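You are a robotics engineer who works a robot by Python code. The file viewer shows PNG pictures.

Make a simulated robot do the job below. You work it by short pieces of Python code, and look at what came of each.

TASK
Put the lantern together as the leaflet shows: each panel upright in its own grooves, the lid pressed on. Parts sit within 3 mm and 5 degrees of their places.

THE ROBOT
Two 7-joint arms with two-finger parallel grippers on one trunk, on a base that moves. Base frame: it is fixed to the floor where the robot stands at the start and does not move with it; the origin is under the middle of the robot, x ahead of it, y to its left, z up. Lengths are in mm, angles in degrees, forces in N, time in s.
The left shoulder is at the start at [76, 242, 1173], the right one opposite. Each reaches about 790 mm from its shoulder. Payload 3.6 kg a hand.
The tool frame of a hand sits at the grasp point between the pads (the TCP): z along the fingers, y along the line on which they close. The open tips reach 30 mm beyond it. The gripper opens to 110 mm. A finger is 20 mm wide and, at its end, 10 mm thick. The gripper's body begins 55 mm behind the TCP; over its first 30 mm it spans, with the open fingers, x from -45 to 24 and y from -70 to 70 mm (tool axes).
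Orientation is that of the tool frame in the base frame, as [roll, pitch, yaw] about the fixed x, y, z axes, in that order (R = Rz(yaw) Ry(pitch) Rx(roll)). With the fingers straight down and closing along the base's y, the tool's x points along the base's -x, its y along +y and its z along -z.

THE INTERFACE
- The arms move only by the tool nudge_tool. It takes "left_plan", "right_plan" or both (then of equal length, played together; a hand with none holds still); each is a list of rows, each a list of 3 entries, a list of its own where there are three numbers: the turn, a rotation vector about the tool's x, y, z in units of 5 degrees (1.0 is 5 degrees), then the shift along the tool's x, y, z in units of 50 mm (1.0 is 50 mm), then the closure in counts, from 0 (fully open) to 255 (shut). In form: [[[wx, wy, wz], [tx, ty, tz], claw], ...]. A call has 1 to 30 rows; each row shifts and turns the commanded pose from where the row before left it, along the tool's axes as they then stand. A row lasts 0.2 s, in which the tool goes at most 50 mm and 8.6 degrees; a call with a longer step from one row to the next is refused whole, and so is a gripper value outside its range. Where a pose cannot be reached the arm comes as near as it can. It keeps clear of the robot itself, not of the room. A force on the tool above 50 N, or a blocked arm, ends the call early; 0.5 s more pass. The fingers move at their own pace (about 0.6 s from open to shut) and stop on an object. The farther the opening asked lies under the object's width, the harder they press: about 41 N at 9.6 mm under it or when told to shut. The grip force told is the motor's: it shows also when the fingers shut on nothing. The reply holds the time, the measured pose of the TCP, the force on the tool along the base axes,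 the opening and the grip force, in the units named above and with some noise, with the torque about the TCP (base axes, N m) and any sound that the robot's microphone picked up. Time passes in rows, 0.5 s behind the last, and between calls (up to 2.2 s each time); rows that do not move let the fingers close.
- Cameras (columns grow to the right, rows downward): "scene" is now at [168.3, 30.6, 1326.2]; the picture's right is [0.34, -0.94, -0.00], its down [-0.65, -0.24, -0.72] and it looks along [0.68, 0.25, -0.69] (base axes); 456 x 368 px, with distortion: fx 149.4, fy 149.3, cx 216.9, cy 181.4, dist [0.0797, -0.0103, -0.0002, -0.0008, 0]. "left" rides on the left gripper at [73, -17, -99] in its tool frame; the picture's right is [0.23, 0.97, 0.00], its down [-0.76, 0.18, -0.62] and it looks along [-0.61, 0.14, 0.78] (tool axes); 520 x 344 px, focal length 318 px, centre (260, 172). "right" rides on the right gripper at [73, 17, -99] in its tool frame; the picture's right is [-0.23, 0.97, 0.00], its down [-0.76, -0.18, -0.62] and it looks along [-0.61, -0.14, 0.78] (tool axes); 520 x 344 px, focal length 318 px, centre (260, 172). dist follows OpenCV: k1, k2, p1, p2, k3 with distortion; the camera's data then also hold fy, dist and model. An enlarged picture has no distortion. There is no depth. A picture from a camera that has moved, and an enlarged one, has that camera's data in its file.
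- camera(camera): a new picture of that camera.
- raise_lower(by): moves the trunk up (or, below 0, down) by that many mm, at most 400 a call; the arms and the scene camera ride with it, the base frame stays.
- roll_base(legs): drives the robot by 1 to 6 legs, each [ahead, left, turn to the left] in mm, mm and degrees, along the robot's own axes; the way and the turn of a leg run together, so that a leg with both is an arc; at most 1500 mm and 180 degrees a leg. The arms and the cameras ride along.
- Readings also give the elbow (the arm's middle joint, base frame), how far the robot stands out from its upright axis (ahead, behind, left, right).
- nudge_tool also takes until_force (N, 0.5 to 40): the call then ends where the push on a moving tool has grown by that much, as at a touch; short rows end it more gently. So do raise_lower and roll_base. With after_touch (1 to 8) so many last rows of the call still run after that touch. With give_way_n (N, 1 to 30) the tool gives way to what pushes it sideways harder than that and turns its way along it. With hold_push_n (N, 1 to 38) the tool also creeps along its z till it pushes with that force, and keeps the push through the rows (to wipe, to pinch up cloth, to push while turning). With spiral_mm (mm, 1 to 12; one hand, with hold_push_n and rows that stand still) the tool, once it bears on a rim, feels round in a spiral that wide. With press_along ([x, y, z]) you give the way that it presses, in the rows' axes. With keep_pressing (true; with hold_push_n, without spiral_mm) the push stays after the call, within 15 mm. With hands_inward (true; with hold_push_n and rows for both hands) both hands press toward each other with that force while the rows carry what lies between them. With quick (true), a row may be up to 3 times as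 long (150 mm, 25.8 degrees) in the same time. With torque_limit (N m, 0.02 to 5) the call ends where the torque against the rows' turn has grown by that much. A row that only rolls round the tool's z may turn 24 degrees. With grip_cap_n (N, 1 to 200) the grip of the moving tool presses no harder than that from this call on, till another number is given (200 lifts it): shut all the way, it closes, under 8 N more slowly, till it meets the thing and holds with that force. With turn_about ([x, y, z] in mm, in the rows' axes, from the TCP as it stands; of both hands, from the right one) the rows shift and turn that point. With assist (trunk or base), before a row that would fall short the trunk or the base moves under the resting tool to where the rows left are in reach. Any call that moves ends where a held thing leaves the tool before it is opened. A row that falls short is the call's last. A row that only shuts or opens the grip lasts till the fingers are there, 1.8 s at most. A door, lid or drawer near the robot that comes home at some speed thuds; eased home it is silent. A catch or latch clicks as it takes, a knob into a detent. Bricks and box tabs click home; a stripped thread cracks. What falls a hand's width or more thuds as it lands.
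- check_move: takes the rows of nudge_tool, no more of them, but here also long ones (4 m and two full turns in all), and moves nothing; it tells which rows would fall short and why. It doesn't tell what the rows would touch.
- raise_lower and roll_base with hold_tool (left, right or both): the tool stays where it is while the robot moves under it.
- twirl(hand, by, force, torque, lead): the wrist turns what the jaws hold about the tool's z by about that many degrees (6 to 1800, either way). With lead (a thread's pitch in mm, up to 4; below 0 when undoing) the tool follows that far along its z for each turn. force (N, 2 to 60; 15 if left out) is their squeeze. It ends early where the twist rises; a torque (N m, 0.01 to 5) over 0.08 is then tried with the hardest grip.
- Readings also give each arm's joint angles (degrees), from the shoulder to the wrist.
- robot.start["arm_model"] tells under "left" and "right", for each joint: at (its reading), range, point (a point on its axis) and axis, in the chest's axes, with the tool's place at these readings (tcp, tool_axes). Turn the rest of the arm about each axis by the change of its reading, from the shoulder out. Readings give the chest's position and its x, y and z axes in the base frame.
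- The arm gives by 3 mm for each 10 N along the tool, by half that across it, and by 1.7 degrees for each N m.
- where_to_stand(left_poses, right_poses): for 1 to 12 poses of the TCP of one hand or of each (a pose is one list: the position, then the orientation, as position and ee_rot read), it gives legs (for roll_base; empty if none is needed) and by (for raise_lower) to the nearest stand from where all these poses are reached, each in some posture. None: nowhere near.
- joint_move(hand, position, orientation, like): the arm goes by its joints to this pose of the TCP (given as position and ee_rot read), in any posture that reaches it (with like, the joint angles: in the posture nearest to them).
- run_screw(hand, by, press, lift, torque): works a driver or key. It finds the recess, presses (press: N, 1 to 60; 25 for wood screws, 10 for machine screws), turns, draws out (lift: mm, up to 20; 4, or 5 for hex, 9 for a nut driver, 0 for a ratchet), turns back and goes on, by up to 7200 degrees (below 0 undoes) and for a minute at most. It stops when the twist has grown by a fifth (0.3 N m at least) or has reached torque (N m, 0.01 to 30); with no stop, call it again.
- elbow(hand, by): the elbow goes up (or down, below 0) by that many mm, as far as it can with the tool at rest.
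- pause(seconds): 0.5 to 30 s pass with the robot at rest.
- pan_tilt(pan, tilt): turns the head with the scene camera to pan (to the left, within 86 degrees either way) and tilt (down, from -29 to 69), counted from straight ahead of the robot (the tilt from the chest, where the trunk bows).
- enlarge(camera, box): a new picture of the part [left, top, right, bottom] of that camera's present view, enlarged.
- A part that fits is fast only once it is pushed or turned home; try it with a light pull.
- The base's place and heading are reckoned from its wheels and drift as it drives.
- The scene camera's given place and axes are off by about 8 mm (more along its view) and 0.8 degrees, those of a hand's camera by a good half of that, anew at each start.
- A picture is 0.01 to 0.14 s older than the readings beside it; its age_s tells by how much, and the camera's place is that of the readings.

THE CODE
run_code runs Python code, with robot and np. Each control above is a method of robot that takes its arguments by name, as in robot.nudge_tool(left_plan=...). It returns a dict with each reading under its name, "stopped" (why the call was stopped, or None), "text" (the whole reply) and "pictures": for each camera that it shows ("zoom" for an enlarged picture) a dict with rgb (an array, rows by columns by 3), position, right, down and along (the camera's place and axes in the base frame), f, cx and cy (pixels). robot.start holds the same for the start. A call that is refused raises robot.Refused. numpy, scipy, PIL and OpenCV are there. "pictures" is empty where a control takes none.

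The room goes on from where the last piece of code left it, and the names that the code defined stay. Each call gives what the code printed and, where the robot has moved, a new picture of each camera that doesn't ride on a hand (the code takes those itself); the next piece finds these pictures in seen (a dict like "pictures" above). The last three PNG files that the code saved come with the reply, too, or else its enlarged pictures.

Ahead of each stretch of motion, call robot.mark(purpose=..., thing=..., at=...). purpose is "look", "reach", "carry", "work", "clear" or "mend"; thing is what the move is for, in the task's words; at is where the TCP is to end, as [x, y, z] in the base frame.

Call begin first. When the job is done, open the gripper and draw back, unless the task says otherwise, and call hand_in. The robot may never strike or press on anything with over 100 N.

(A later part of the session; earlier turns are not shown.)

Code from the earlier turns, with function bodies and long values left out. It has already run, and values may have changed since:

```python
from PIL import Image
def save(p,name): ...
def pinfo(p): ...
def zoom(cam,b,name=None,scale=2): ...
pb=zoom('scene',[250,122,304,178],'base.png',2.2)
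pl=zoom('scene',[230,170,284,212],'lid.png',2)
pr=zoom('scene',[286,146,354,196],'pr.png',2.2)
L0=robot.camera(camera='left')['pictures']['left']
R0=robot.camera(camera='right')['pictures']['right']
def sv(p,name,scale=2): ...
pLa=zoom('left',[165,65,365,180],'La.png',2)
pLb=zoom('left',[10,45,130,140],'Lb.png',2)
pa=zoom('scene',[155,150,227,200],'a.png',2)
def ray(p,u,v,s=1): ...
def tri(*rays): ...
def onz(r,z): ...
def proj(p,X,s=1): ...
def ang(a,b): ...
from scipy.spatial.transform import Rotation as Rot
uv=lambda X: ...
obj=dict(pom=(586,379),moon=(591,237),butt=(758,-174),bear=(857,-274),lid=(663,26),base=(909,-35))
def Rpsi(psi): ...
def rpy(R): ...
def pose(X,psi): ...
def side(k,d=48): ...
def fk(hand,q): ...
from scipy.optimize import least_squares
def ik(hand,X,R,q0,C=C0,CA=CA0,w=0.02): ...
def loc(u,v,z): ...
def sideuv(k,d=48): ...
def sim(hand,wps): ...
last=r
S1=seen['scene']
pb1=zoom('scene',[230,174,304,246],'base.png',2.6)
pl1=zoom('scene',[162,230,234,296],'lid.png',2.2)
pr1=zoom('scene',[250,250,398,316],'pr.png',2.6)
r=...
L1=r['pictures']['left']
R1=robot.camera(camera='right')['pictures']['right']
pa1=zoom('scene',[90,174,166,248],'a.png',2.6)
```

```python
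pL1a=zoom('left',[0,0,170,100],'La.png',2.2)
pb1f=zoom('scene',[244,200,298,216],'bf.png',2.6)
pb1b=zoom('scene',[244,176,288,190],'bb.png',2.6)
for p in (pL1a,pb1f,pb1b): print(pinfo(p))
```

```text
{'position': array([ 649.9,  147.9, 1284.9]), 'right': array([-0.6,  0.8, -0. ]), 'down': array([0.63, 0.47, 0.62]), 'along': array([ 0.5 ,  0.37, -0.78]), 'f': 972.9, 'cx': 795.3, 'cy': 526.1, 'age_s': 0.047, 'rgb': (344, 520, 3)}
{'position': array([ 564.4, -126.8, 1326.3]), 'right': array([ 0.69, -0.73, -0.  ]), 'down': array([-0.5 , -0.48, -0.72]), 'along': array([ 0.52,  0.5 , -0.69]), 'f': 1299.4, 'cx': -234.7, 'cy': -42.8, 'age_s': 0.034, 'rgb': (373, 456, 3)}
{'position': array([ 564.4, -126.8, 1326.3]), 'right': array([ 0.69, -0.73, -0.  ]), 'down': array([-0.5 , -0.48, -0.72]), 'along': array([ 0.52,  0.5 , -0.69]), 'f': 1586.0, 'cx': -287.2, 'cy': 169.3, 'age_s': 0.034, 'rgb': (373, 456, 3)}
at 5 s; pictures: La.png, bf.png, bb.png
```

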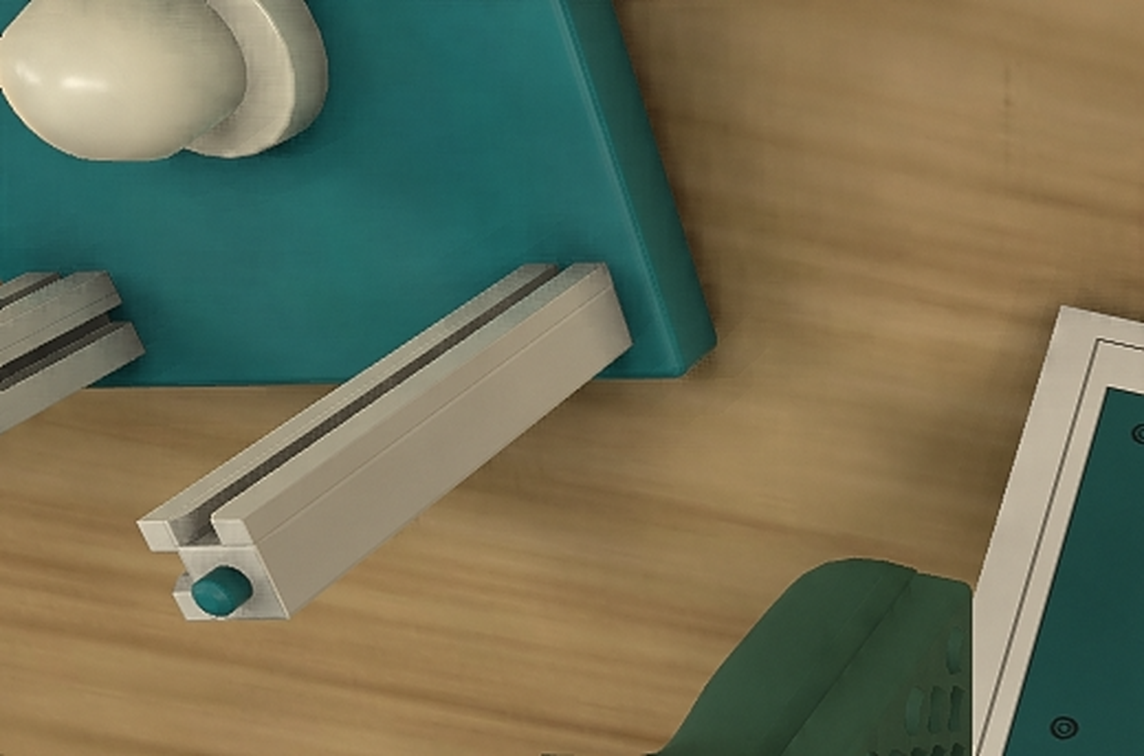

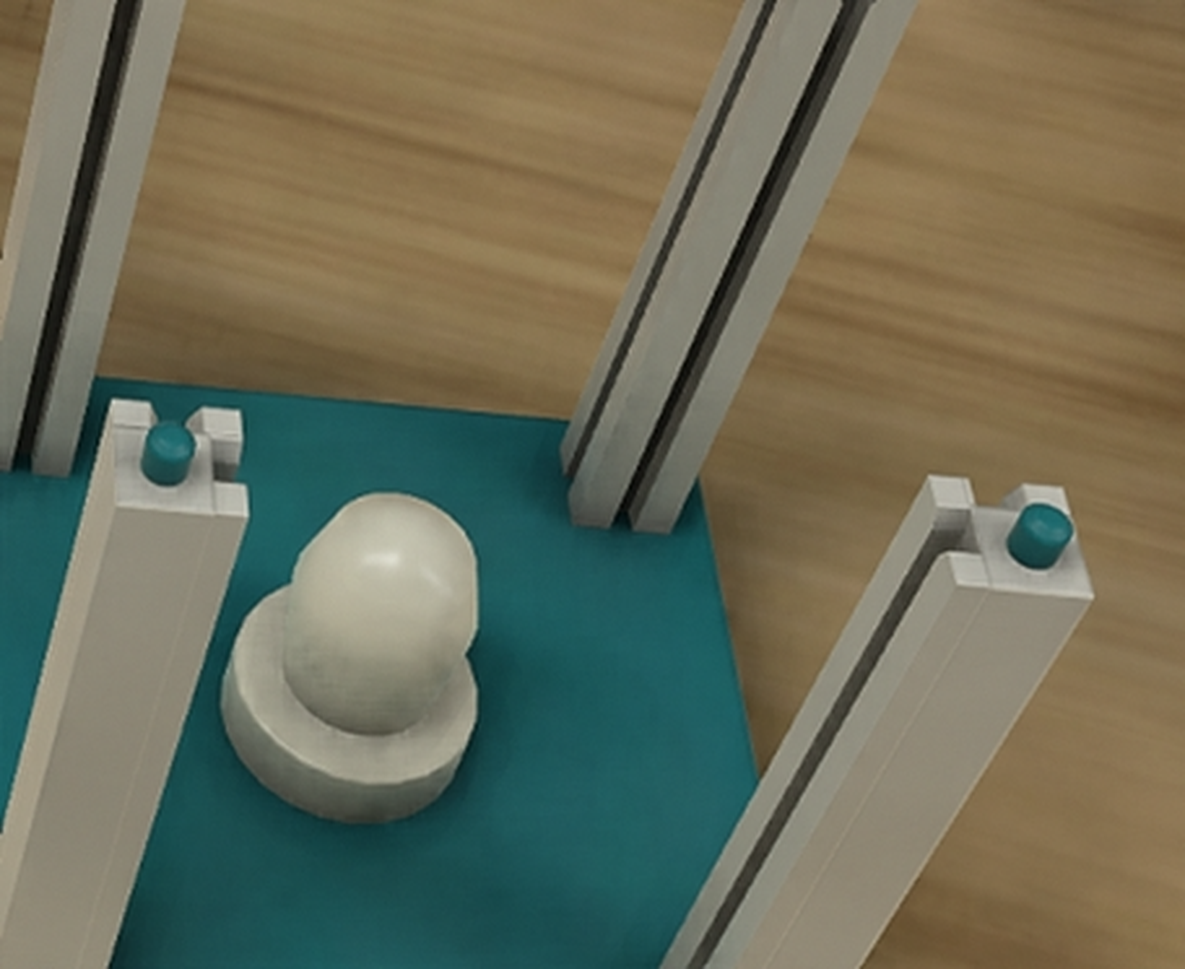

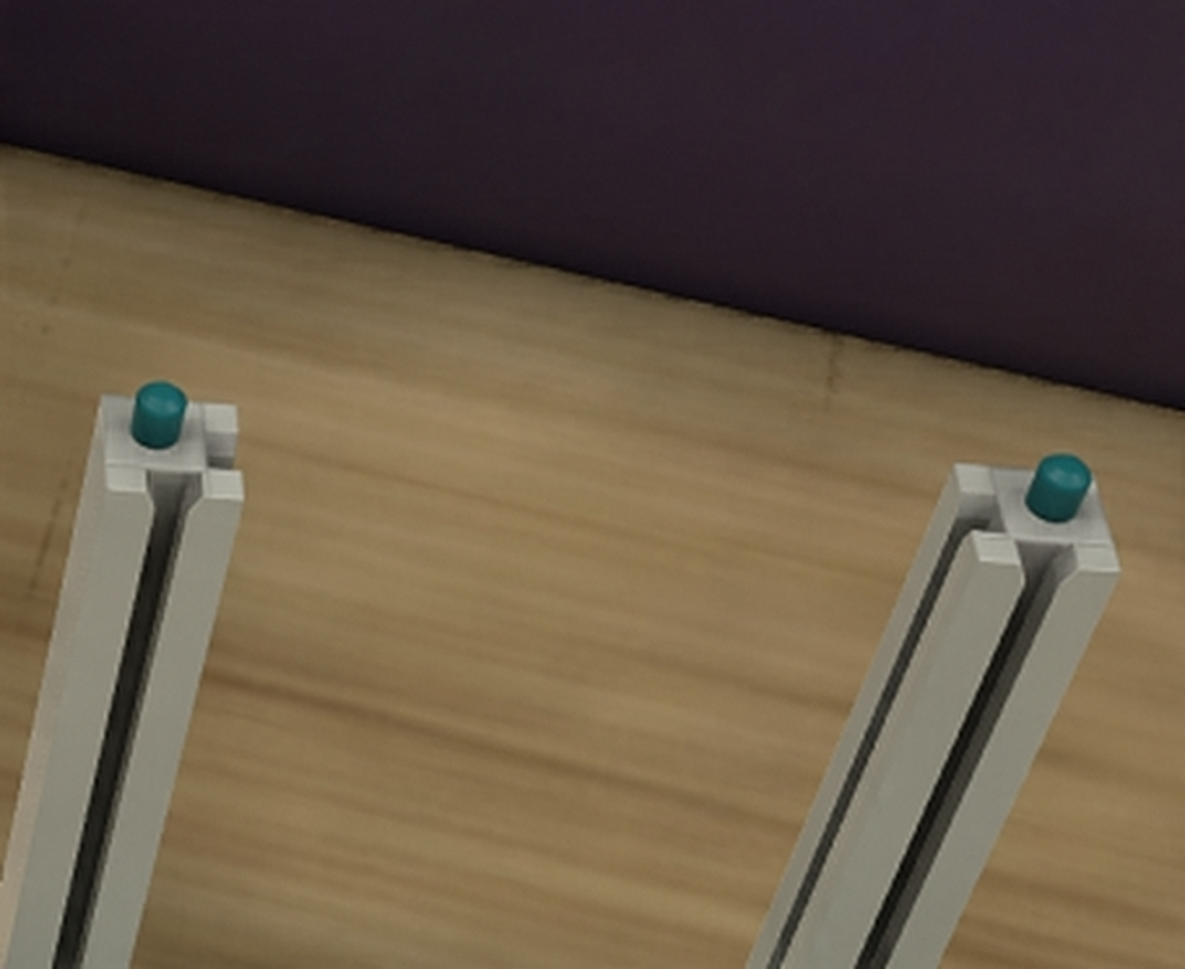

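```python
PAR={}  # name:(init,sigma or None)
def par(n,v,s=None): PAR[n]=[float(v),float(v),s]
for n,v in dict(T=825,Lx=909,Ly=-35,La=36.5,o=60,i=42,hb=845,hp=980,Dx=663,Dy=26,Da=37,dl=67,dp=53.5,dt=831,W=92,Hs=962).items(): par(n,v)
for k in ('pom','moon','butt','bear'):
    par(k+'x',obj[k][0]); par(k+'y',obj[k][1]); par(k+'a',23.4)
for c,sp,sa in (('scene',7,0.7),('left',3.5,0.4),('right',3.5,0.4)):
    for j in range(3): par(f'{c}_t{j}',0,sp*(1.5 if j==2 else 1)*0.8); par(f'{c}_r{j}',0,sa*0.8)
    par(f'{c}_f',0,0.003)
par('od_x',0,8);par('od_y',0,8);par('od_a',0,0.8)
def rz(a): a=np.radians(a); return np.array([[np.cos(a),-np.sin(a),0],[np.sin(a),np.cos(a),0],[0,0,1]])
def point(P,n):
    if n[0]=='post':
        _,sx,sy,c,lv=n
        return np.array([P['Lx'],P['Ly'],0])+rz(P['La'])@np.array([sx*P[c[0]],sy*P[c[1]],P['hp' if lv=='t' else 'hb']])
    if n[0]=='lid':
        _,sx,sy,c=n; d=P['dp'] if c=='h' else P['dl']
        return np.array([P['Dx'],P['Dy'],0])+rz(P['Da'])@np.array([sx*d,sy*d,P['T'] if c=='b' else P['dt']])
    if n[0]=='pan':
        _,k,s=n
        return np.array([P[k+'x'],P[k+'y'],0])+rz(P[k+'a'])@np.array([0,s*P['W']/2,P['Hs']])
    if n[0]=='fn': return n[1](P)
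VIEWS={}; OBS=[]
def view(cam,p,stand=1):
    key=(cam,)+tuple(np.round(p['position'],1))
    if key not in VIEWS:
        vid=f'v{len(VIEWS)}'; VIEWS[key]=dict(id=vid,cam=cam,stand=stand,pos=np.array(p['position'],float),R=Rot.from_matrix(np.stack([p['right'],p['down'],p['along']],1)).as_matrix())
        if cam!='scene':
            for j in range(3): par(f'{vid}_t{j}',0,0.5); par(f'{vid}_r{j}',0,0.06)
        else:
            for j in range(3): par(f'{vid}_t{j}',0,0.3); par(f'{vid}_r{j}',0,0.03)
    return VIEWS[key]
def campose(P,V_):
    c=V_['cam']; vid=V_['id']
    R=V_['R']@Rot.from_rotvec(np.radians([P[f'{c}_r{j}']+P.get(f'{vid}_r{j}',0) for j in range(3)])).as_matrix()
    t=V_['pos']+V_['R']@np.array([P[f'{c}_t{j}']+P.get(f'{vid}_t{j}',0) for j in range(3)])
    if V_['stand']==0:
        Q=rz(P['od_a']); R=Q@R; t=Q@t+np.array([P['od_x'],P['od_y'],0])
    return t,R,1+P[f'{c}_f']
def addobs(cam,p,s,d,stand=1,sig=1.5):
    V_=view(cam,p,stand)
    for n,(u,v) in (d.items() if isinstance(d,dict) else d):
        x=((u+0.5)/s-0.5-p['cx'])/p['f']; y=((v+0.5)/s-0.5-p['cy'])/p['f']
        OBS.append((V_,n,np.array([x,y]),np.hypot(sig/s/p['f'],0.0003)))
def cur(): return {k:v[0] for k,v in PAR.items()}
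def solve(show=True,thr=2.5):
    names=list(PAR); x0=np.array([PAR[n][0] for n in names])
    pri=[(i,PAR[n][1],PAR[n][2]) for i,n in enumerate(names) if PAR[n][2]]
    def f(x):
        P=dict(zip(names,x)); cp={}; pts={}; out=[]
        for V_,n,m,s in OBS:
            if V_['id'] not in cp: cp[V_['id']]=campose(P,V_)
            if n not in pts: pts[n]=point(P,n)
            t,R,k=cp[V_['id']]; d=R.T@(pts[n]-t); out.append((k*d[:2]/d[2]-m)/s)
        return np.r_[np.concatenate(out),[(x[i]-m)/s for i,m,s in pri]]
    s=least_squares(f,x0,loss='soft_l1',f_scale=2,x_scale='jac')
    for n,v in zip(names,s.x): PAR[n][0]=v
    cov=np.linalg.pinv(s.jac.T@s.jac); sd=dict(zip(names,np.sqrt(np.diag(cov))))
    res=s.fun[:2*len(OBS)].reshape(-1,2)
    if show:
        print('rms',np.sqrt((res**2).mean()).round(2),'n',len(OBS))
        for (V_,n,m,sg),e in zip(OBS,res):
            if np.abs(e).max()>thr: print('  big',V_['id'],V_['cam'],n if n[0]!='fn' else n[2],e)
        print('; '.join(f'{n}={PAR[n][0]:.2f}±{sd[n]:.2f}' if not n.endswith('_f') else f'{n}={PAR[n][0]:.4f}' for n in names if not n.startswith('v')))
    global COV,NAMES; COV,NAMES=cov,names
    return cur()
def po(name,c,lv='t'):
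    sx={'F':-1,'B':1}[name[0]]; sy={'L':1,'R':-1}[name[1]]; return ('post',sx,sy,c,lv)
def li(name,c):
    sx={'F':-1,'B':1}[name[0]]; sy={'L':1,'R':-1}[name[1]]; return ('lid',sx,sy,c)
def pn(k,s): return ('pan',k,1 if s=='L' else -1)
addobs('scene',pb1f,2.6,{po('FL','oo'):(117,507),po('FL','oi'):(248,517),po('FL','io'):(111,400),po('FL','ii'):(241,410),po('FR','oi'):(955,585),po('FR','oo'):(1093,597),po('FR','io'):(1063,487),po('FR','ii'):(930,476),po('BR','ii','b'):(570,525),po('BR','io','b'):(671,533)})
addobs('scene',pb1b,2.6,{po('BL','io'):(107,490),po('BL','ii'):(243,499),po('BL','oo'):(101,396),po('BL','oi'):(236,406),po('BR','ii'):(978,561),po('BR','io'):(1119,572),po('BR','oi'):(954,464)})
addobs('scene',pb1,2.6,{po('FL','oo','b'):(280,779),po('FL','oi','b'):(346,785),po('FR','oi','b'):(692,823),po('FR','oo','b'):(761,829),po('BL','io','b'):(277,450),po('BL','ii','b'):(334,454)})
addobs('left',pL1a,2.2,{po('BL','ii'):(137,521),po('BL','io'):(243,519),po('BL','oo'):(289,617),po('BL','oi'):(185,619),po('BL','io','b'):(607,263),po('BL','oo','b'):(633,343),po('BR','ii','b'):(106,271),po('BR','oi','b'):(145,351)})
addobs('scene',pb,2.2,{po('FL','oo'):(534,332),po('FL','io'):(509,302),po('FL','oi'):(585,320),po('FR','oo'):(868,271),po('FR','ii'):(791,255),po('BL','oo'):(337,151),po('BL','ii'):(406,165),po('BR','oi'):(600,112),po('BR','io'):(669,126),
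  po('FL','oo','b'):(424,671),po('FL','io','b'):(401,644),po('FL','oi','b'):(468,663),po('FR','oi','b'):(682,619),po('FR','oo','b'):(722,611),po('FR','ii','b'):(655,593),po('BL','oo','b'):(259,481),po('BL','io','b'):(279,505),po('BL','ii','b'):(318,498)},stand=0)
addobs('scene',pl,2,{li('FL','h'):(342,549),li('FR','h'):(720,450),li('BR','h'):(512,174),li('BL','h'):(167,254),li('FL','c'):(315,609),li('FR','c'):(797,480),li('BR','c'):(531,132),li('BL','c'):(101,232),li('FL','b'):(312,627)},stand=0)
addobs('left',pLb,2,{li('FL','h'):(605,164),li('FR','h'):(237,366),li('FL','c'):(607,72),li('FR','c'):(139,337),li('FL','b'):(624,60)},stand=0)
addobs('scene',pl1,2.2,{li('FL','h'):(236,611),li('FR','h'):(712,668),li('BR','h'):(758,185),li('BL','h'):(352,143),li('FL','c'):(156,679),li('FR','c'):(773,753),li('BR','c'):(818,138),li('BL','c'):(313,86)})
addobs('scene',pa,2,{pn('moon','L'):(473,254),pn('moon','R'):(773,243),pn('pom','L'):(68,169),pn('pom','R'):(356,161)},stand=0)
addobs('left',pLa,2,{pn('moon','L'):(407,434),pn('moon','R'):(44,493),pn('pom','L'):(967,515),pn('pom','R'):(603,571)},stand=0)
addobs('scene',pa1,2.6,{pn('moon','L'):(431,393),pn('moon','R'):(765,507),pn('pom','L'):(185,105),pn('pom','R'):(463,192)})
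addobs('scene',pr,2.2,{pn('butt','L'):(313,283),pn('butt','R'):(667,270),pn('bear','L'):(698,149)},stand=0)
addobs('scene',pr1,2.6,{pn('butt','L'):(188,342),pn('butt','R'):(572,479),pn('bear','L'):(720,329),pn('bear','R'):(1139,465)})
import time; t0=time.time(); P=solve(); print(time.time()-t0)
```

```text
rms 0.58 n 90
  big v2 scene ('post', -1, 1, 'oo', 't') [ 2.86 -1.93]
T=820.46±9.10; Lx=887.75±5.40; Ly=-32.80±4.19; La=37.39±0.29; o=58.00±1.07; i=42.04±0.77; hb=844.70±8.71; hp=975.00±6.59; Dx=650.43±3.10; Dy=24.30±3.33; Da=38.07±0.29; dl=65.76±1.21; dp=52.04±0.96; dt=827.92±8.97; W=90.50±1.67; Hs=955.61±6.89; pomx=576.29±3.56; pomy=372.33±5.50; poma=24.09±0.40; moonx=583.72±3.33; moony=233.15±3.57; moona=24.20±0.37; buttx=754.00±3.90; butty=-172.87±6.09; butta=24.12±0.40; bearx=852.50±5.19; beary=-270.82±7.78; beara=23.98±0.43; scene_t0=1.16±3.57; scene_r0=-0.74±0.06; scene_t1=2.03±3.52; scene_r1=-0.11±0.21; scene_t2=8.71±5.44; scene_r2=-0.50±0.20; scene_f=0.0010; left_t0=0.10±2.54; left_r0=-0.06±0.11; left_t1=0.40±2.55; left_r1=-0.23±0.19; left_t2=-2.12±3.99; left_r2=0.06±0.22; left_f=-0.0017; right_t0=0.00±2.80; right_r0=-0.00±0.32; right_t1=-0.00±2.80; right_r1=0.00±0.32; right_t2=0.00±4.20; right_r2=-0.00±0.32; right_f=-0.0000; od_x=-2.68±5.76; od_y=-2.44±2.92; od_a=0.02±0.06
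4.907342195510864
at 5 s; pictures: none, as the robot has not moved
```

```python
from scipy.spatial.transform import Slerp
from scipy.interpolate import CubicSpline, PchipInterpolator
def Rof(r,h): return Rot.from_euler('xyz',r[h+'_ee_rot'],degrees=True).as_matrix()
def psiof(R): return float(np.degrees(np.arctan2(R[1,0],R[0,0]))%360)
CMD={h:dict(p=np.array(last[h+'_position'],float),R=Rpsi(203.4),claw=0.0) for h in('left','right')}
def claw(w): return float(np.clip(255*(1-w/110),0,255))
def rows_from(h,poses):
    p,R=CMD[h]['p'],CMD[h]['R']; rows=[]
    for (p2,R2,c) in poses:
        w=np.degrees(Rot.from_matrix(R.T@R2).as_rotvec())/5; t=R.T@(p2-p)/50
        rows.append([[float(x) for x in w],[float(x) for x in t],int(round(c))]); p,R=p2,R2
    return rows
def path(h,pts,R2=None,dpsi=None,c2=None,vmax=42,wmax=7.8,rot_span=(0,1),claw_span=(0,1),nmin=2,smooth=True,rad=40):
    """pts: corner points after the present one; corners are rounded; the turn runs over rot_span of the way"""
    p0,R0,c0=CMD[h]['p'],CMD[h]['R'],CMD[h]['claw']
    W_=[p0]+[np.array(x,float) for x in pts]; dense=[W_[0]]
    for i in range(1,len(W_)-1):
        a,b,c=W_[i-1],W_[i],W_[i+1]; la,lc=np.linalg.norm(a-b),np.linalg.norm(c-b)
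        s=b+(a-b)/la*min(rad,la*0.5); e=b+(c-b)/lc*min(rad,lc*0.5)
        dense+=[(1-t)**2*s+2*t*(1-t)*b+t*t*e for t in np.linspace(0,1,12)]
    dense.append(W_[-1]); dense=np.array(dense)
    L=np.r_[0,np.cumsum(np.linalg.norm(np.diff(dense,axis=0),axis=1)+1e-9)]
    if R2 is None: R2=R0
    if dpsi is None: dpsi=((psiof(R2)-psiof(R0)+180)%360)-180
    else: dpsi=dpsi+((psiof(R2)-psiof(R0)-dpsi+180)%360)-180
    rest=Rot.from_matrix((rz(dpsi)@R0).T@R2).as_rotvec()
    if c2 is None: c2=c0
    S=np.linspace(0,1,801); fr=lambda s,sp:np.clip((s-sp[0])/(sp[1]-sp[0]),0,1)
    cost=np.maximum(L[-1]/800/vmax,np.diff(fr(S,rot_span))*(abs(dpsi)+np.degrees(np.linalg.norm(rest)))/wmax)+1e-9
    cc=np.r_[0,np.cumsum(cost)]; tot=cc[-1]
    n=max(nmin,int(np.ceil(tot+(2 if smooth and tot>1.5 else 0))))
    wts=np.ones(n)
    if smooth and n>=5: wts[[0,-1]]=0.35; wts[[1,-2]]=0.75
    ss=np.interp(np.cumsum(wts)/wts.sum()*tot,cc,S); out=[]
    for s in ss:
        p=np.array([np.interp(s*L[-1],L,dense[:,j]) for j in range(3)]); g=fr(s,rot_span)
        out.append((p,rz(dpsi*g)@R0@Rot.from_rotvec(rest*g).as_matrix(),c0+(c2-c0)*fr(s,claw_span)))
    return out
LOG=[]
def run(plans,check=False,quiet=False,**kw):
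    global last
    n=max(len(v) for v in plans.values())
    plans={h:v+[v[-1]]*(n-len(v)) for h,v in plans.items()}
    args={h+'_plan':rows_from(h,v) for h,v in plans.items()}
    if check:
        r=robot.check_move(**args); print(n,'rows:',r['text']); return r
    r=robot.nudge_tool(**args,**kw); last=r
    for h,v in plans.items():
        CMD[h]=dict(p=v[-1][0].copy(),R=v[-1][1].copy(),claw=v[-1][2])
        dp=np.array(r[h+'_position'])-CMD[h]['p']; dr=np.degrees(Rot.from_matrix(Rof(r,h)@CMD[h]['R'].T).as_rotvec())
        print(h,'rows',n,'pos',r[h+'_position'],'psi %.2f'%psiof(Rof(r,h)),'err',dp,dr,'F',r[h+'_wrist_force'],'Tq',r[h+'_ft_torque'],'w',r[h+'_gripper_width'],'gf',r[h+'_finger_force'],'q',r[h+'_joint angles'])
    print('t',r['time'],'stopped:',r['stopped'],'chest',r['chest position'])
    ex=[l for l in r['text'].split('\n') if not l.startswith(('time','left_','right_','trunk travel','robot x','stands','chest','head'))]
    if ex: print(ex)
    LOG.append(r['text'])
    return r
tg=np.array([P['bearx'],P['beary'],1035])
pl_=path('right',[tg],Rpsi(270+P['beara']),c2=claw(70))
r=run({'right':pl_},check=True)
```

```text
14 rows: every row is in reach
at 5 s; pictures: scene
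```

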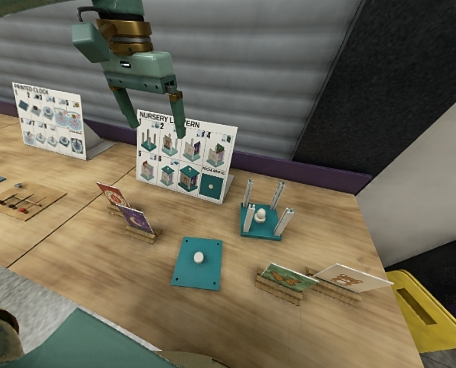

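```python
robot.mark(purpose='reach',thing='the bear panel',at=[float(tg[0]),float(tg[1]),964.0])
r=run({'right':pl_})
R2_=robot.camera(camera='right')['pictures']['right']; print(pinfo(R2_)); sv(R2_,'R2.png',2.2)
```

```text
right rows 14 pos [852.6, -270.7, 1033.7] psi 293.90 err [ 0.1   0.12 -1.3 ] [ 0.   -0.   -0.08] F [0.0, -0.5, -0.9] Tq [-0.01, -0.03, 0.02] w 69.2 gf 0.0 q [103.1, 56.1, -84.0, 130.5, -121.7, 117.8, 124.7]
t 8.7 stopped: None chest [474.1, -199.1, 1177.3]
["right joints allow a turn about the tool's z of: [80.0, -300.0]"]
{'position': array([ 867.9, -344.2, 1132.3]), 'right': array([-0.98, -0.19,  0.  ]), 'down': array([-0.15,  0.77,  0.62]), 'along': array([-0.12,  0.61, -0.78]), 'f': 318.1, 'cx': 260.0, 'cy': 172.0, 'age_s': 0.026, 'rgb': (344, 520, 3)}
at 9 s; pictures: scene, R2.png
```

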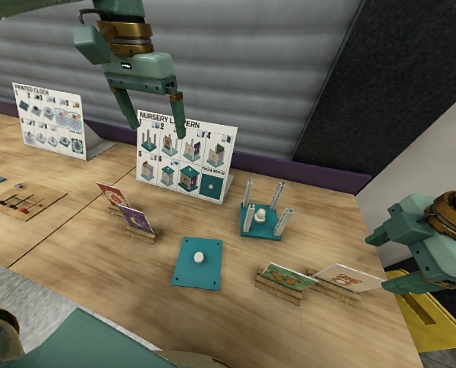

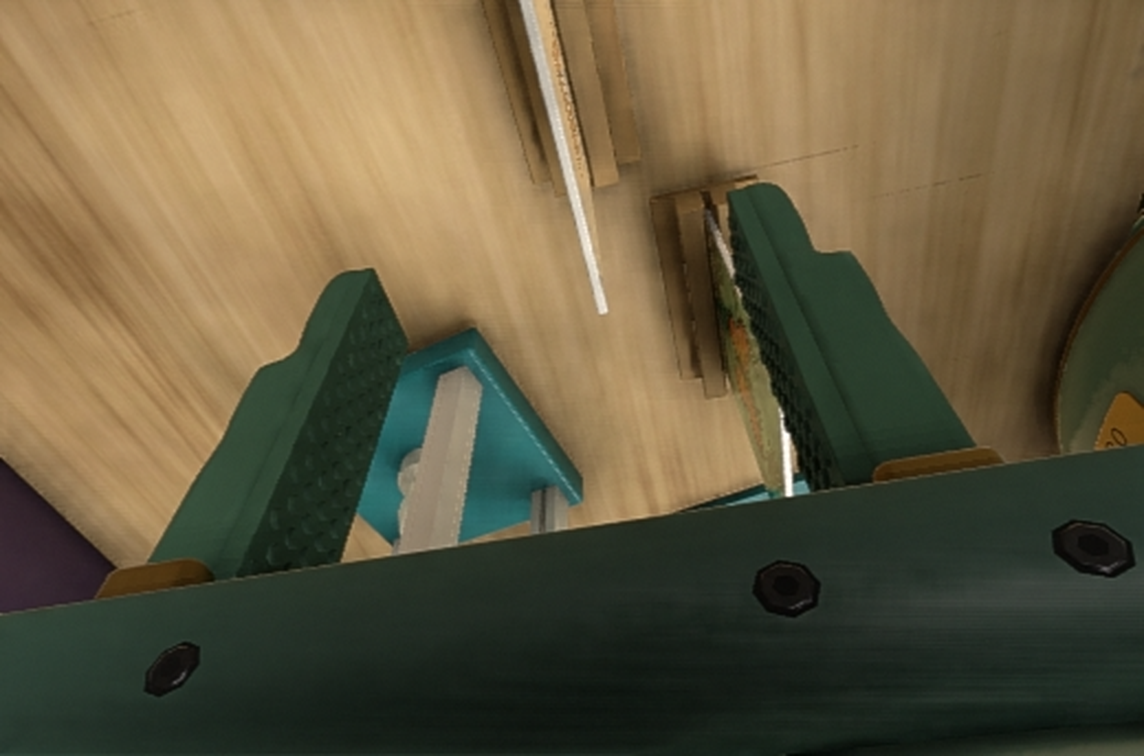

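```python
pR2a=zoom('right',[200,0,340,150],'Ra.png',2.6)
pR2b=zoom('right',[150,140,290,260],'Rb.png',2.4)
pR2c=zoom('right',[280,70,400,240],'Rc.png',2.6)
for p in (pR2a,pR2b,pR2c): print(pinfo(p))
```

```text
{'position': array([ 867.9, -344.2, 1132.3]), 'right': array([-0.98, -0.19,  0.  ]), 'down': array([-0.15,  0.77,  0.62]), 'along': array([-0.12,  0.61, -0.78]), 'f': 729.4, 'cx': 237.1, 'cy': 394.5, 'age_s': 0.026, 'rgb': (344, 520, 3)}
{'position': array([ 867.9, -344.2, 1132.3]), 'right': array([-0.98, -0.19,  0.  ]), 'down': array([-0.15,  0.77,  0.62]), 'along': array([-0.12,  0.61, -0.78]), 'f': 911.8, 'cx': 374.7, 'cy': 91.7, 'age_s': 0.026, 'rgb': (344, 520, 3)}
{'position': array([ 867.9, -344.2, 1132.3]), 'right': array([-0.98, -0.19,  0.  ]), 'down': array([-0.15,  0.77,  0.62]), 'along': array([-0.12,  0.61, -0.78]), 'f': 643.6, 'cx': 98.1, 'cy': 206.4, 'age_s': 0.026, 'rgb': (344, 520, 3)}
at 9 s; pictures: Ra.png, Rb.png, Rc.png
```

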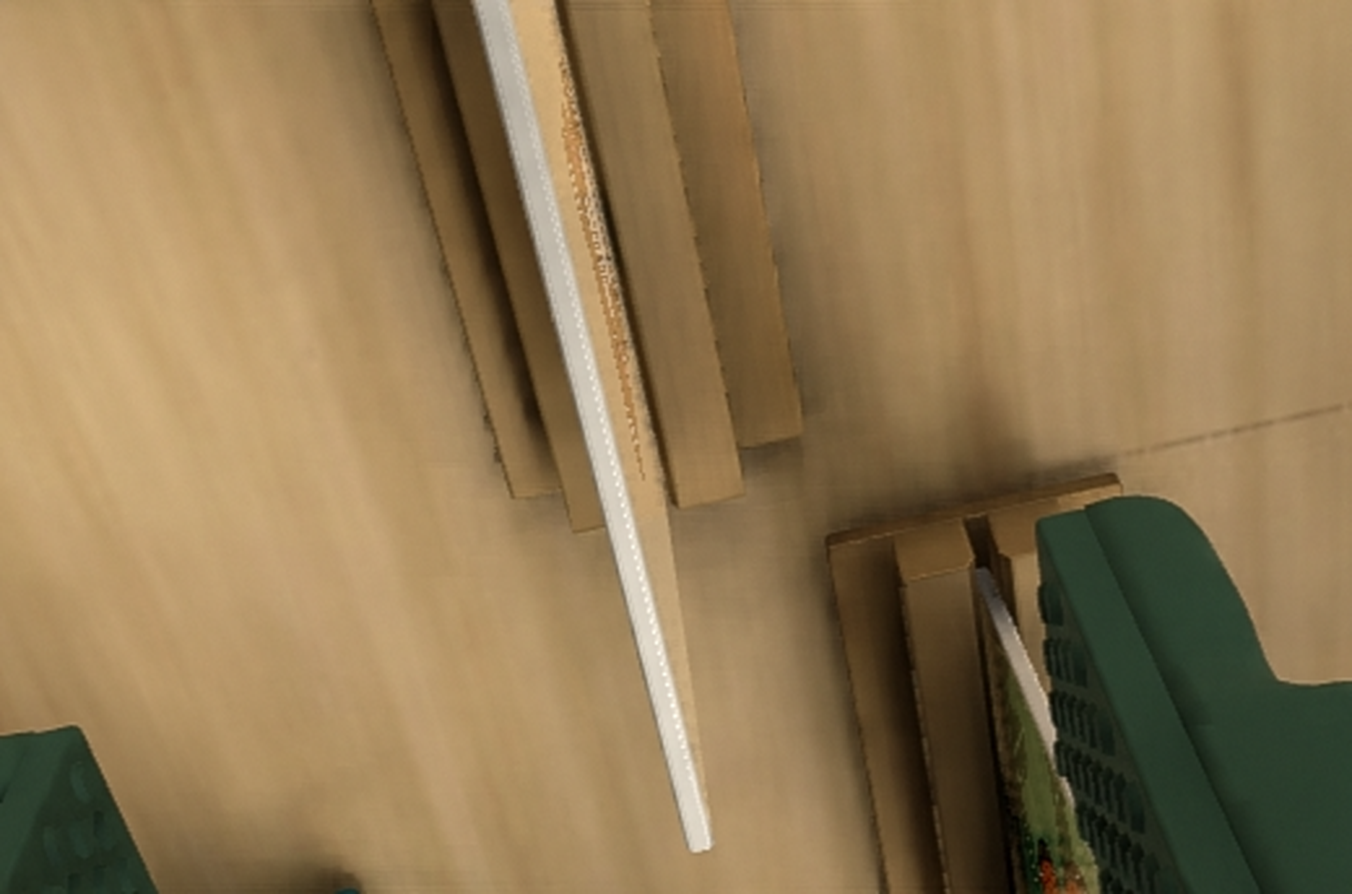

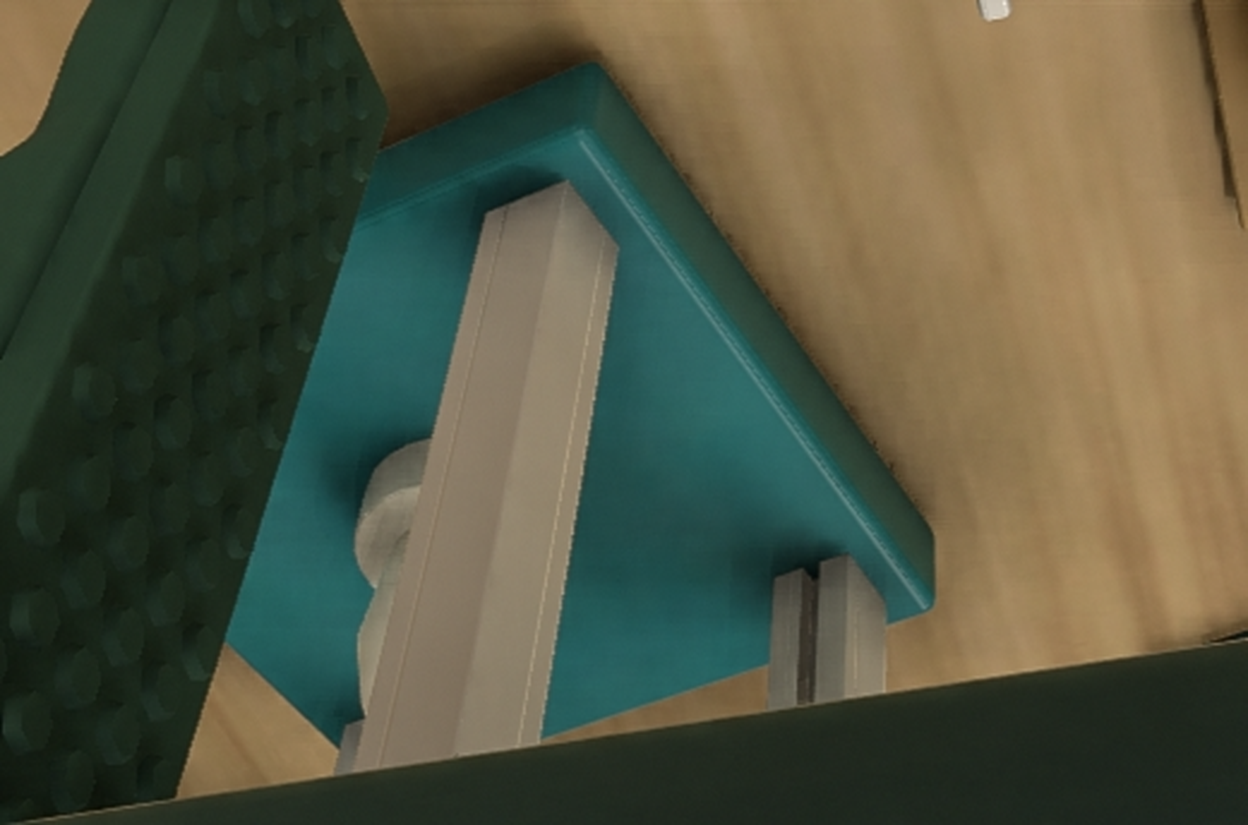

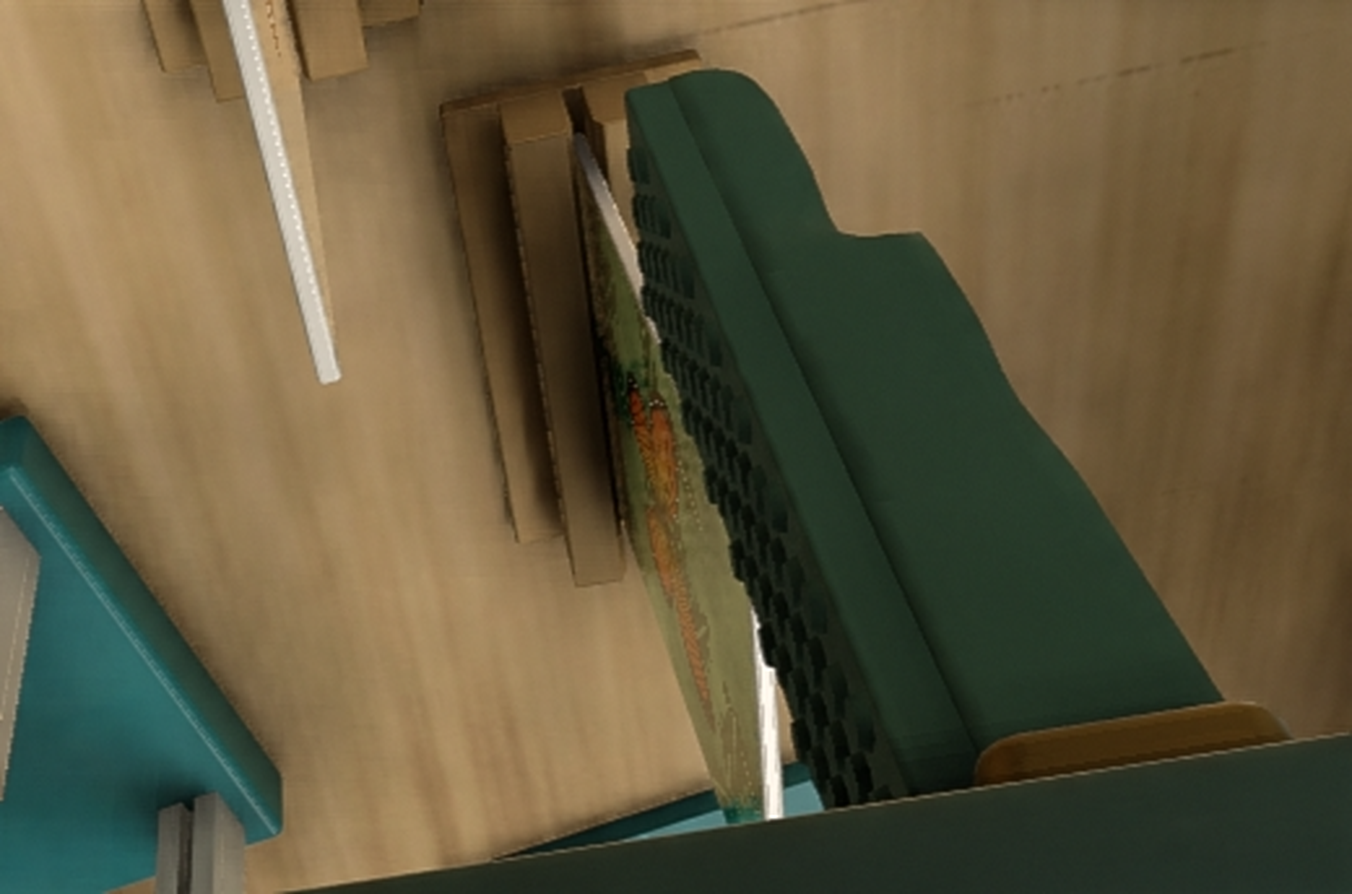

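```python
def camtool(r,h,p):
    R=Rof(r,h); return R.T@(p['position']-np.array(r[h+'_position'])), R.T@np.stack([p['right'],p['down'],p['along']],1)
for r_,h,p in ((robot.start,'right',R0),(last,'right',R2_),(robot.start,'left',L0)):
    t,R=camtool(r_,h,p); print(h,t,np.round(R.T,4).tolist())
pF1=zoom('right',[150,112,210,172],'F1.png',2.4)
pF2=zoom('right',[310,74,370,144],'F2.png',2.4)
# rectified back of the butterfly
import cv2
def rect(p,k,side,name=None):
    c=np.array([P[k+'x'],P[k+'y'],P['Hs']]); e=rz(P[k+'a'])@np.array([0,1,0.])
    a=np.linspace(50,-50,300)*side; z=np.linspace(5,-135,420)
    X=c+a[None,:,None]*e+z[:,None,None]*np.array([0,0,1.])
    t,R,kf=campose(P,view(p['cam'],p)); d=(X-t)@R
    u=p['cx']+p['f']*kf*d[...,0]/d[...,2]; v=p['cy']+p['f']*kf*d[...,1]/d[...,2]
    return cv2.remap(p['rgb'],u.astype('f4'),v.astype('f4'),cv2.INTER_CUBIC)
addobs('right',pR2a,2.6,{pn('bear','L'):(702,850)})
addobs('right',pR2b,2.4,{po('FR','oo','b'):(568,180),po('FR','io','b'):(485,213),po('FR','oi','b'):(619,248),po('FL','oi','b'):(848,555),po('FL','ii','b'):(775,576),po('FL','oo','b'):(887,605)})
P=solve()
pR2c['cam']='right'; pr['cam']='scene'
Image.fromarray(np.hstack([rect(pr,'butt',1),rect(pR2c,'butt',-1)])).resize((1200,840)).save('rect.png')
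```

```text
right [  73.25   17.45 -100.7 ] [[-0.2278, 0.9737, 0.0002], [-0.7628, -0.1784, -0.6215], [-0.6052, -0.1417, 0.7834]]
right [ 73.4   15.79 -98.6 ] [[-0.2245, 0.9744, -0.0007], [-0.7623, -0.176, -0.6229], [-0.6071, -0.1393, 0.7823]]
left [ 73.83 -16.74 -97.97] [[0.2264, 0.974, -0.0027], [-0.762, 0.1754, -0.6234], [-0.6066, 0.1432, 0.782]]
rms 0.58 n 97
  big v2 scene ('post', -1, 1, 'oo', 't') [ 2.83 -1.88]
T=819.41±3.70; Lx=889.80±2.40; Ly=-33.85±2.29; La=37.46±0.21; o=58.35±0.42; i=42.29±0.31; hb=843.73±3.62; hp=974.79±3.07; Dx=650.98±2.31; Dy=23.28±2.35; Da=38.14±0.21; dl=66.14±0.49; dp=52.34±0.39; dt=826.91±3.65; W=91.03±0.69; Hs=955.37±3.08; pomx=575.98±3.04; pomy=373.22±3.85; poma=24.16±0.34; moonx=583.63±2.75; moony=233.25±3.09; moona=24.26±0.31; buttx=755.36±2.15; butty=-174.88±2.42; butta=24.20±0.35; bearx=854.53±2.30; beary=-273.25±2.76; beara=24.04±0.39; scene_t0=2.79±2.23; scene_r0=-0.74±0.06; scene_t1=1.51±2.13; scene_r1=-0.17±0.15; scene_t2=6.65±3.52; scene_r2=-0.54±0.14; scene_f=0.0008; left_t0=-0.32±2.52; left_r0=-0.07±0.11; left_t1=1.46±2.27; left_r1=-0.19±0.16; left_t2=-3.25±3.12; left_r2=0.01±0.17; left_f=-0.0019; right_t0=0.85±2.30; right_r0=-0.20±0.17; right_t1=-0.41±2.64; right_r1=-0.07±0.18; right_t2=2.81±3.24; right_r2=-0.04±0.21; right_f=0.0005; od_x=-4.32±2.97; od_y=-2.15±2.01; od_a=0.03±0.06
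at 9 s; pictures: F1.png, F2.png, rect.png
```

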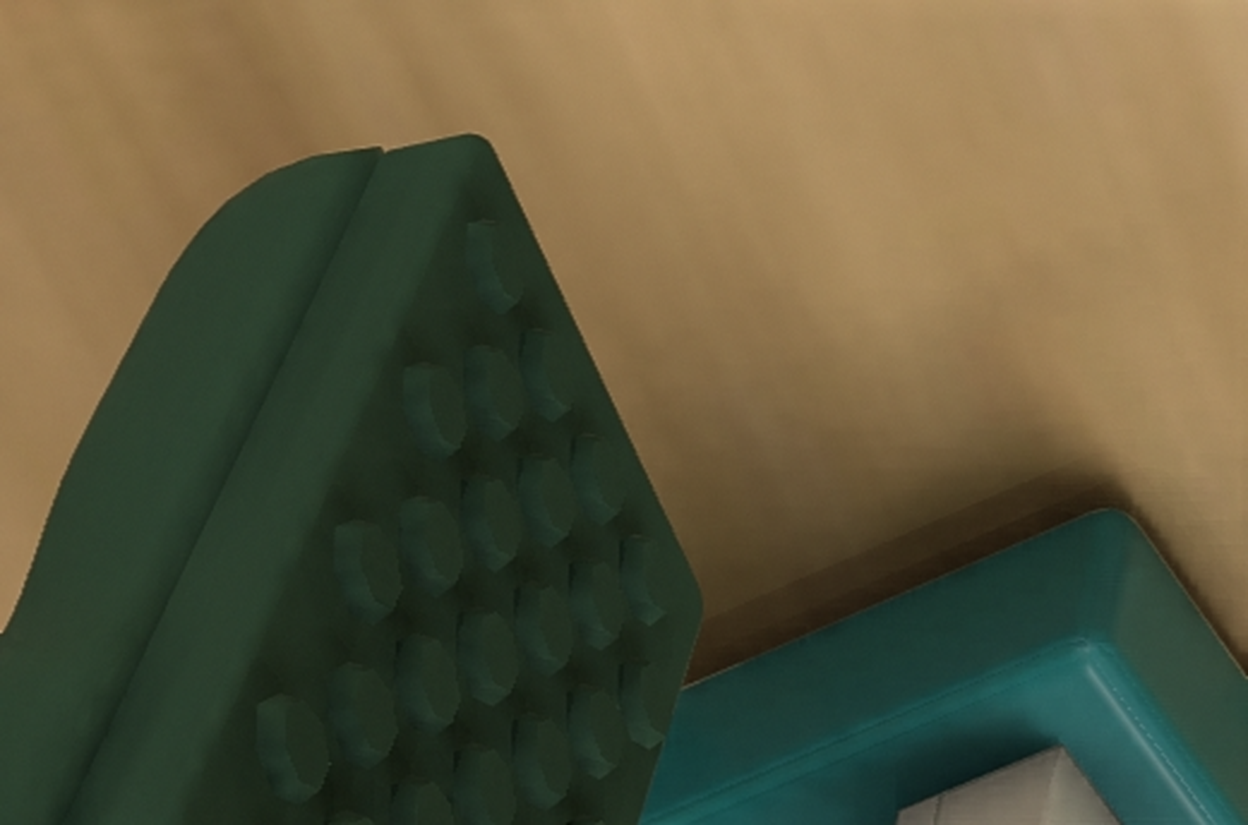

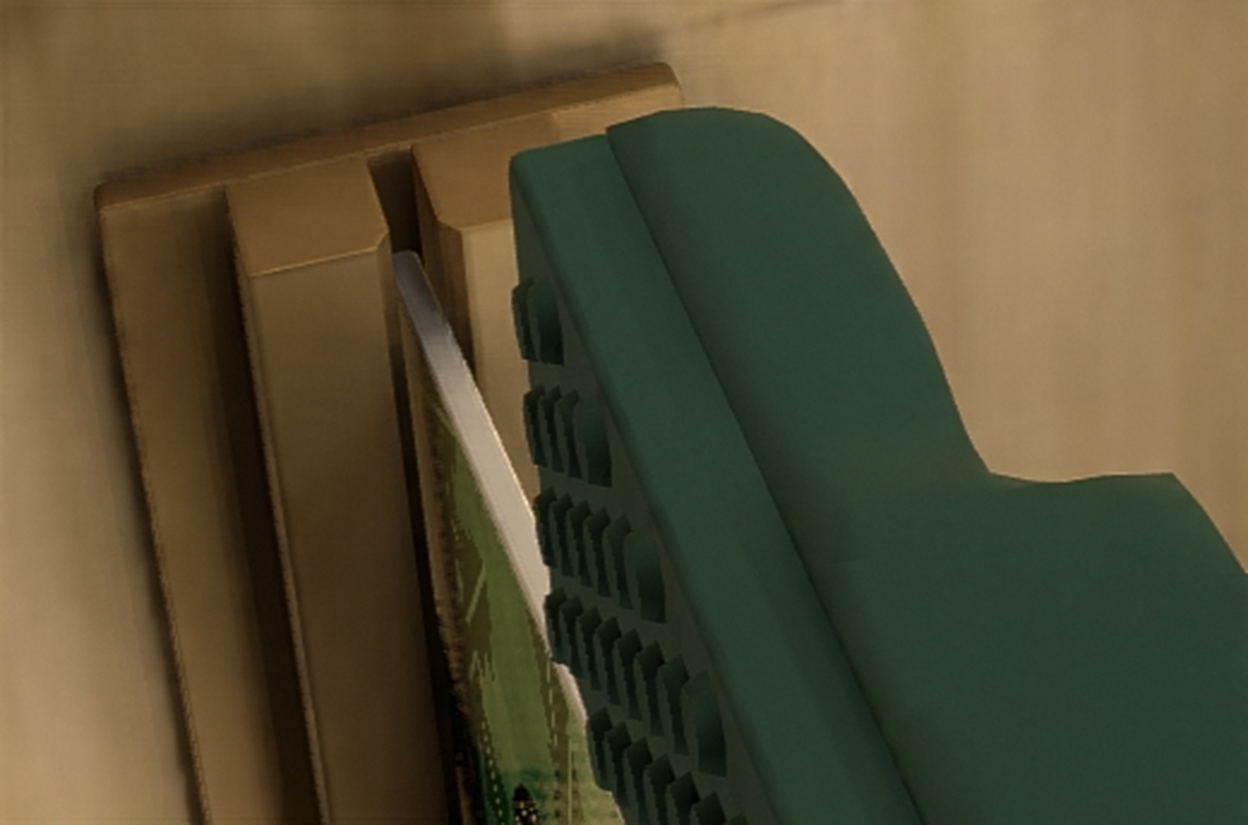

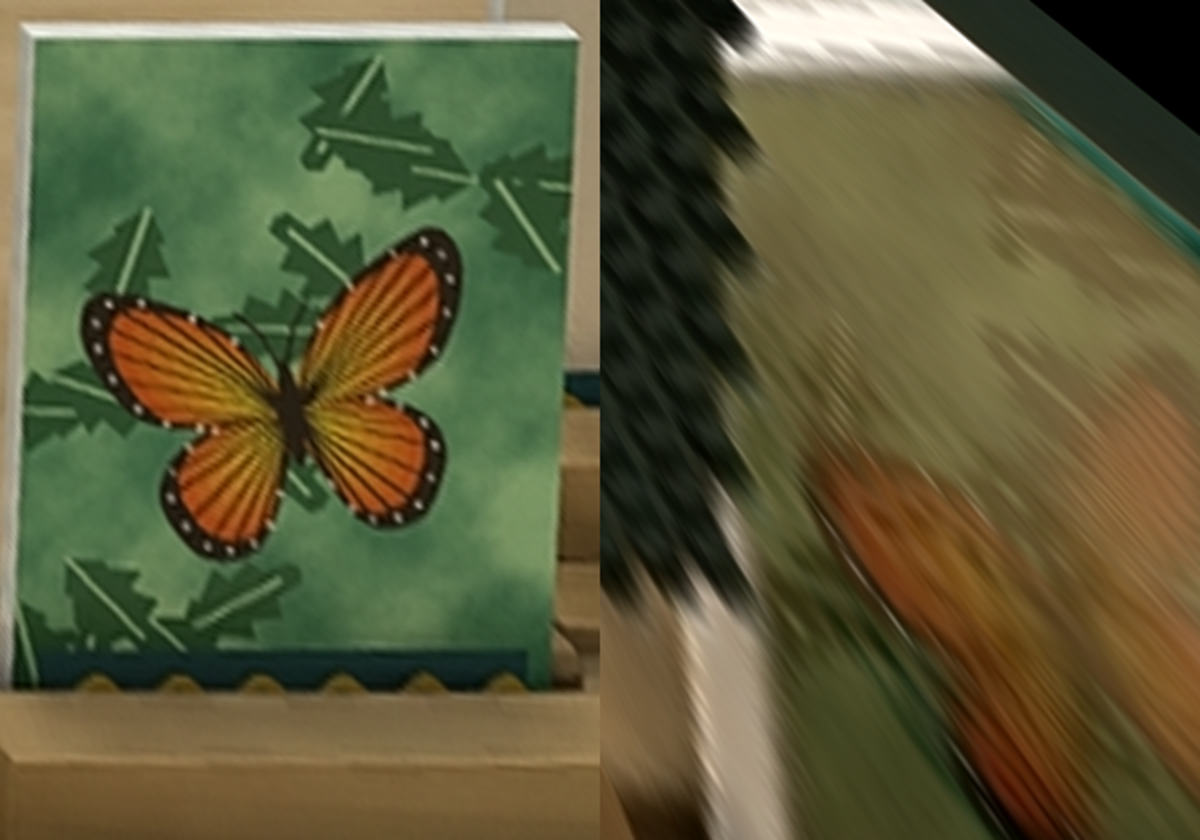

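```python
def nominal(h):
    s=1 if h=='right' else -1
    t=np.array([73.3,17*s,-99.1]); hz=np.array([-73.2,-17*s,0]); hz/=np.linalg.norm(hz); a=np.radians(38.5)
    al=hz*np.sin(a)+np.array([0,0,np.cos(a)]); rt=np.array([-17*s,73.2,0]); rt/=np.linalg.norm(rt)
    return t,np.stack([rt,np.cross(al,rt),al],1)
TV={h:dict(id='tool_'+h,cam=h,stand=1,pos=nominal(h)[0],R=nominal(h)[1]) for h in('left','right')}
print(np.round(TV['right']['R'].T,4).tolist())
par('fx',10,1);par('fz',30,0.5);par('fo',0.5,1)
def addtool(h,p,s,items,sig=2):
    for n,(u,v) in items:
        x=((u+0.5)/s-0.5-p['cx'])/p['f']; y=((v+0.5)/s-0.5-p['cy'])/p['f']
        OBS.append((TV[h],n,np.array([x,y]),np.hypot(sig/s/p['f'],0.0008)))
def fing(sx,sy,w): return ('fn',lambda P:np.array([sx*P['fx'],sy*(w/2+P['fo']),P['fz']]),f'finger{sx}{sy}_{w}')
addtool('right',pF1,2.4,[(fing(1,-1,69.2),(484,130)),(fing(-1,-1,69.2),(705,597))])
addtool('right',pF2,2.4,[(fing(1,1,69.2),(508,157))])
addtool('right',R0,2,[(fing(1,-1,110),(257,262)),(fing(-1,-1,110),(294,323)),(fing(1,1,110),(763,153)),(fing(-1,1,110),(762,237))])
pF3=zoom('left',[100,74,160,134],'F1.png',2.4); pF4=zoom('left',[355,126,415,186],'F2.png',2.4)
for k,v in PAR.items():
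    if k.startswith('v') and VIEWS and [w for w in VIEWS.values() if w['id']==k.split('_')[0]][0]['cam']!='scene':
        v[2]=0.7 if '_t' in k else 0.1
```

```text
[[-0.2262, 0.9741, 0.0], [-0.7623, -0.177, -0.6225], [-0.6064, -0.1408, 0.7826]]
at 9 s; pictures: F1.png, F2.png
```

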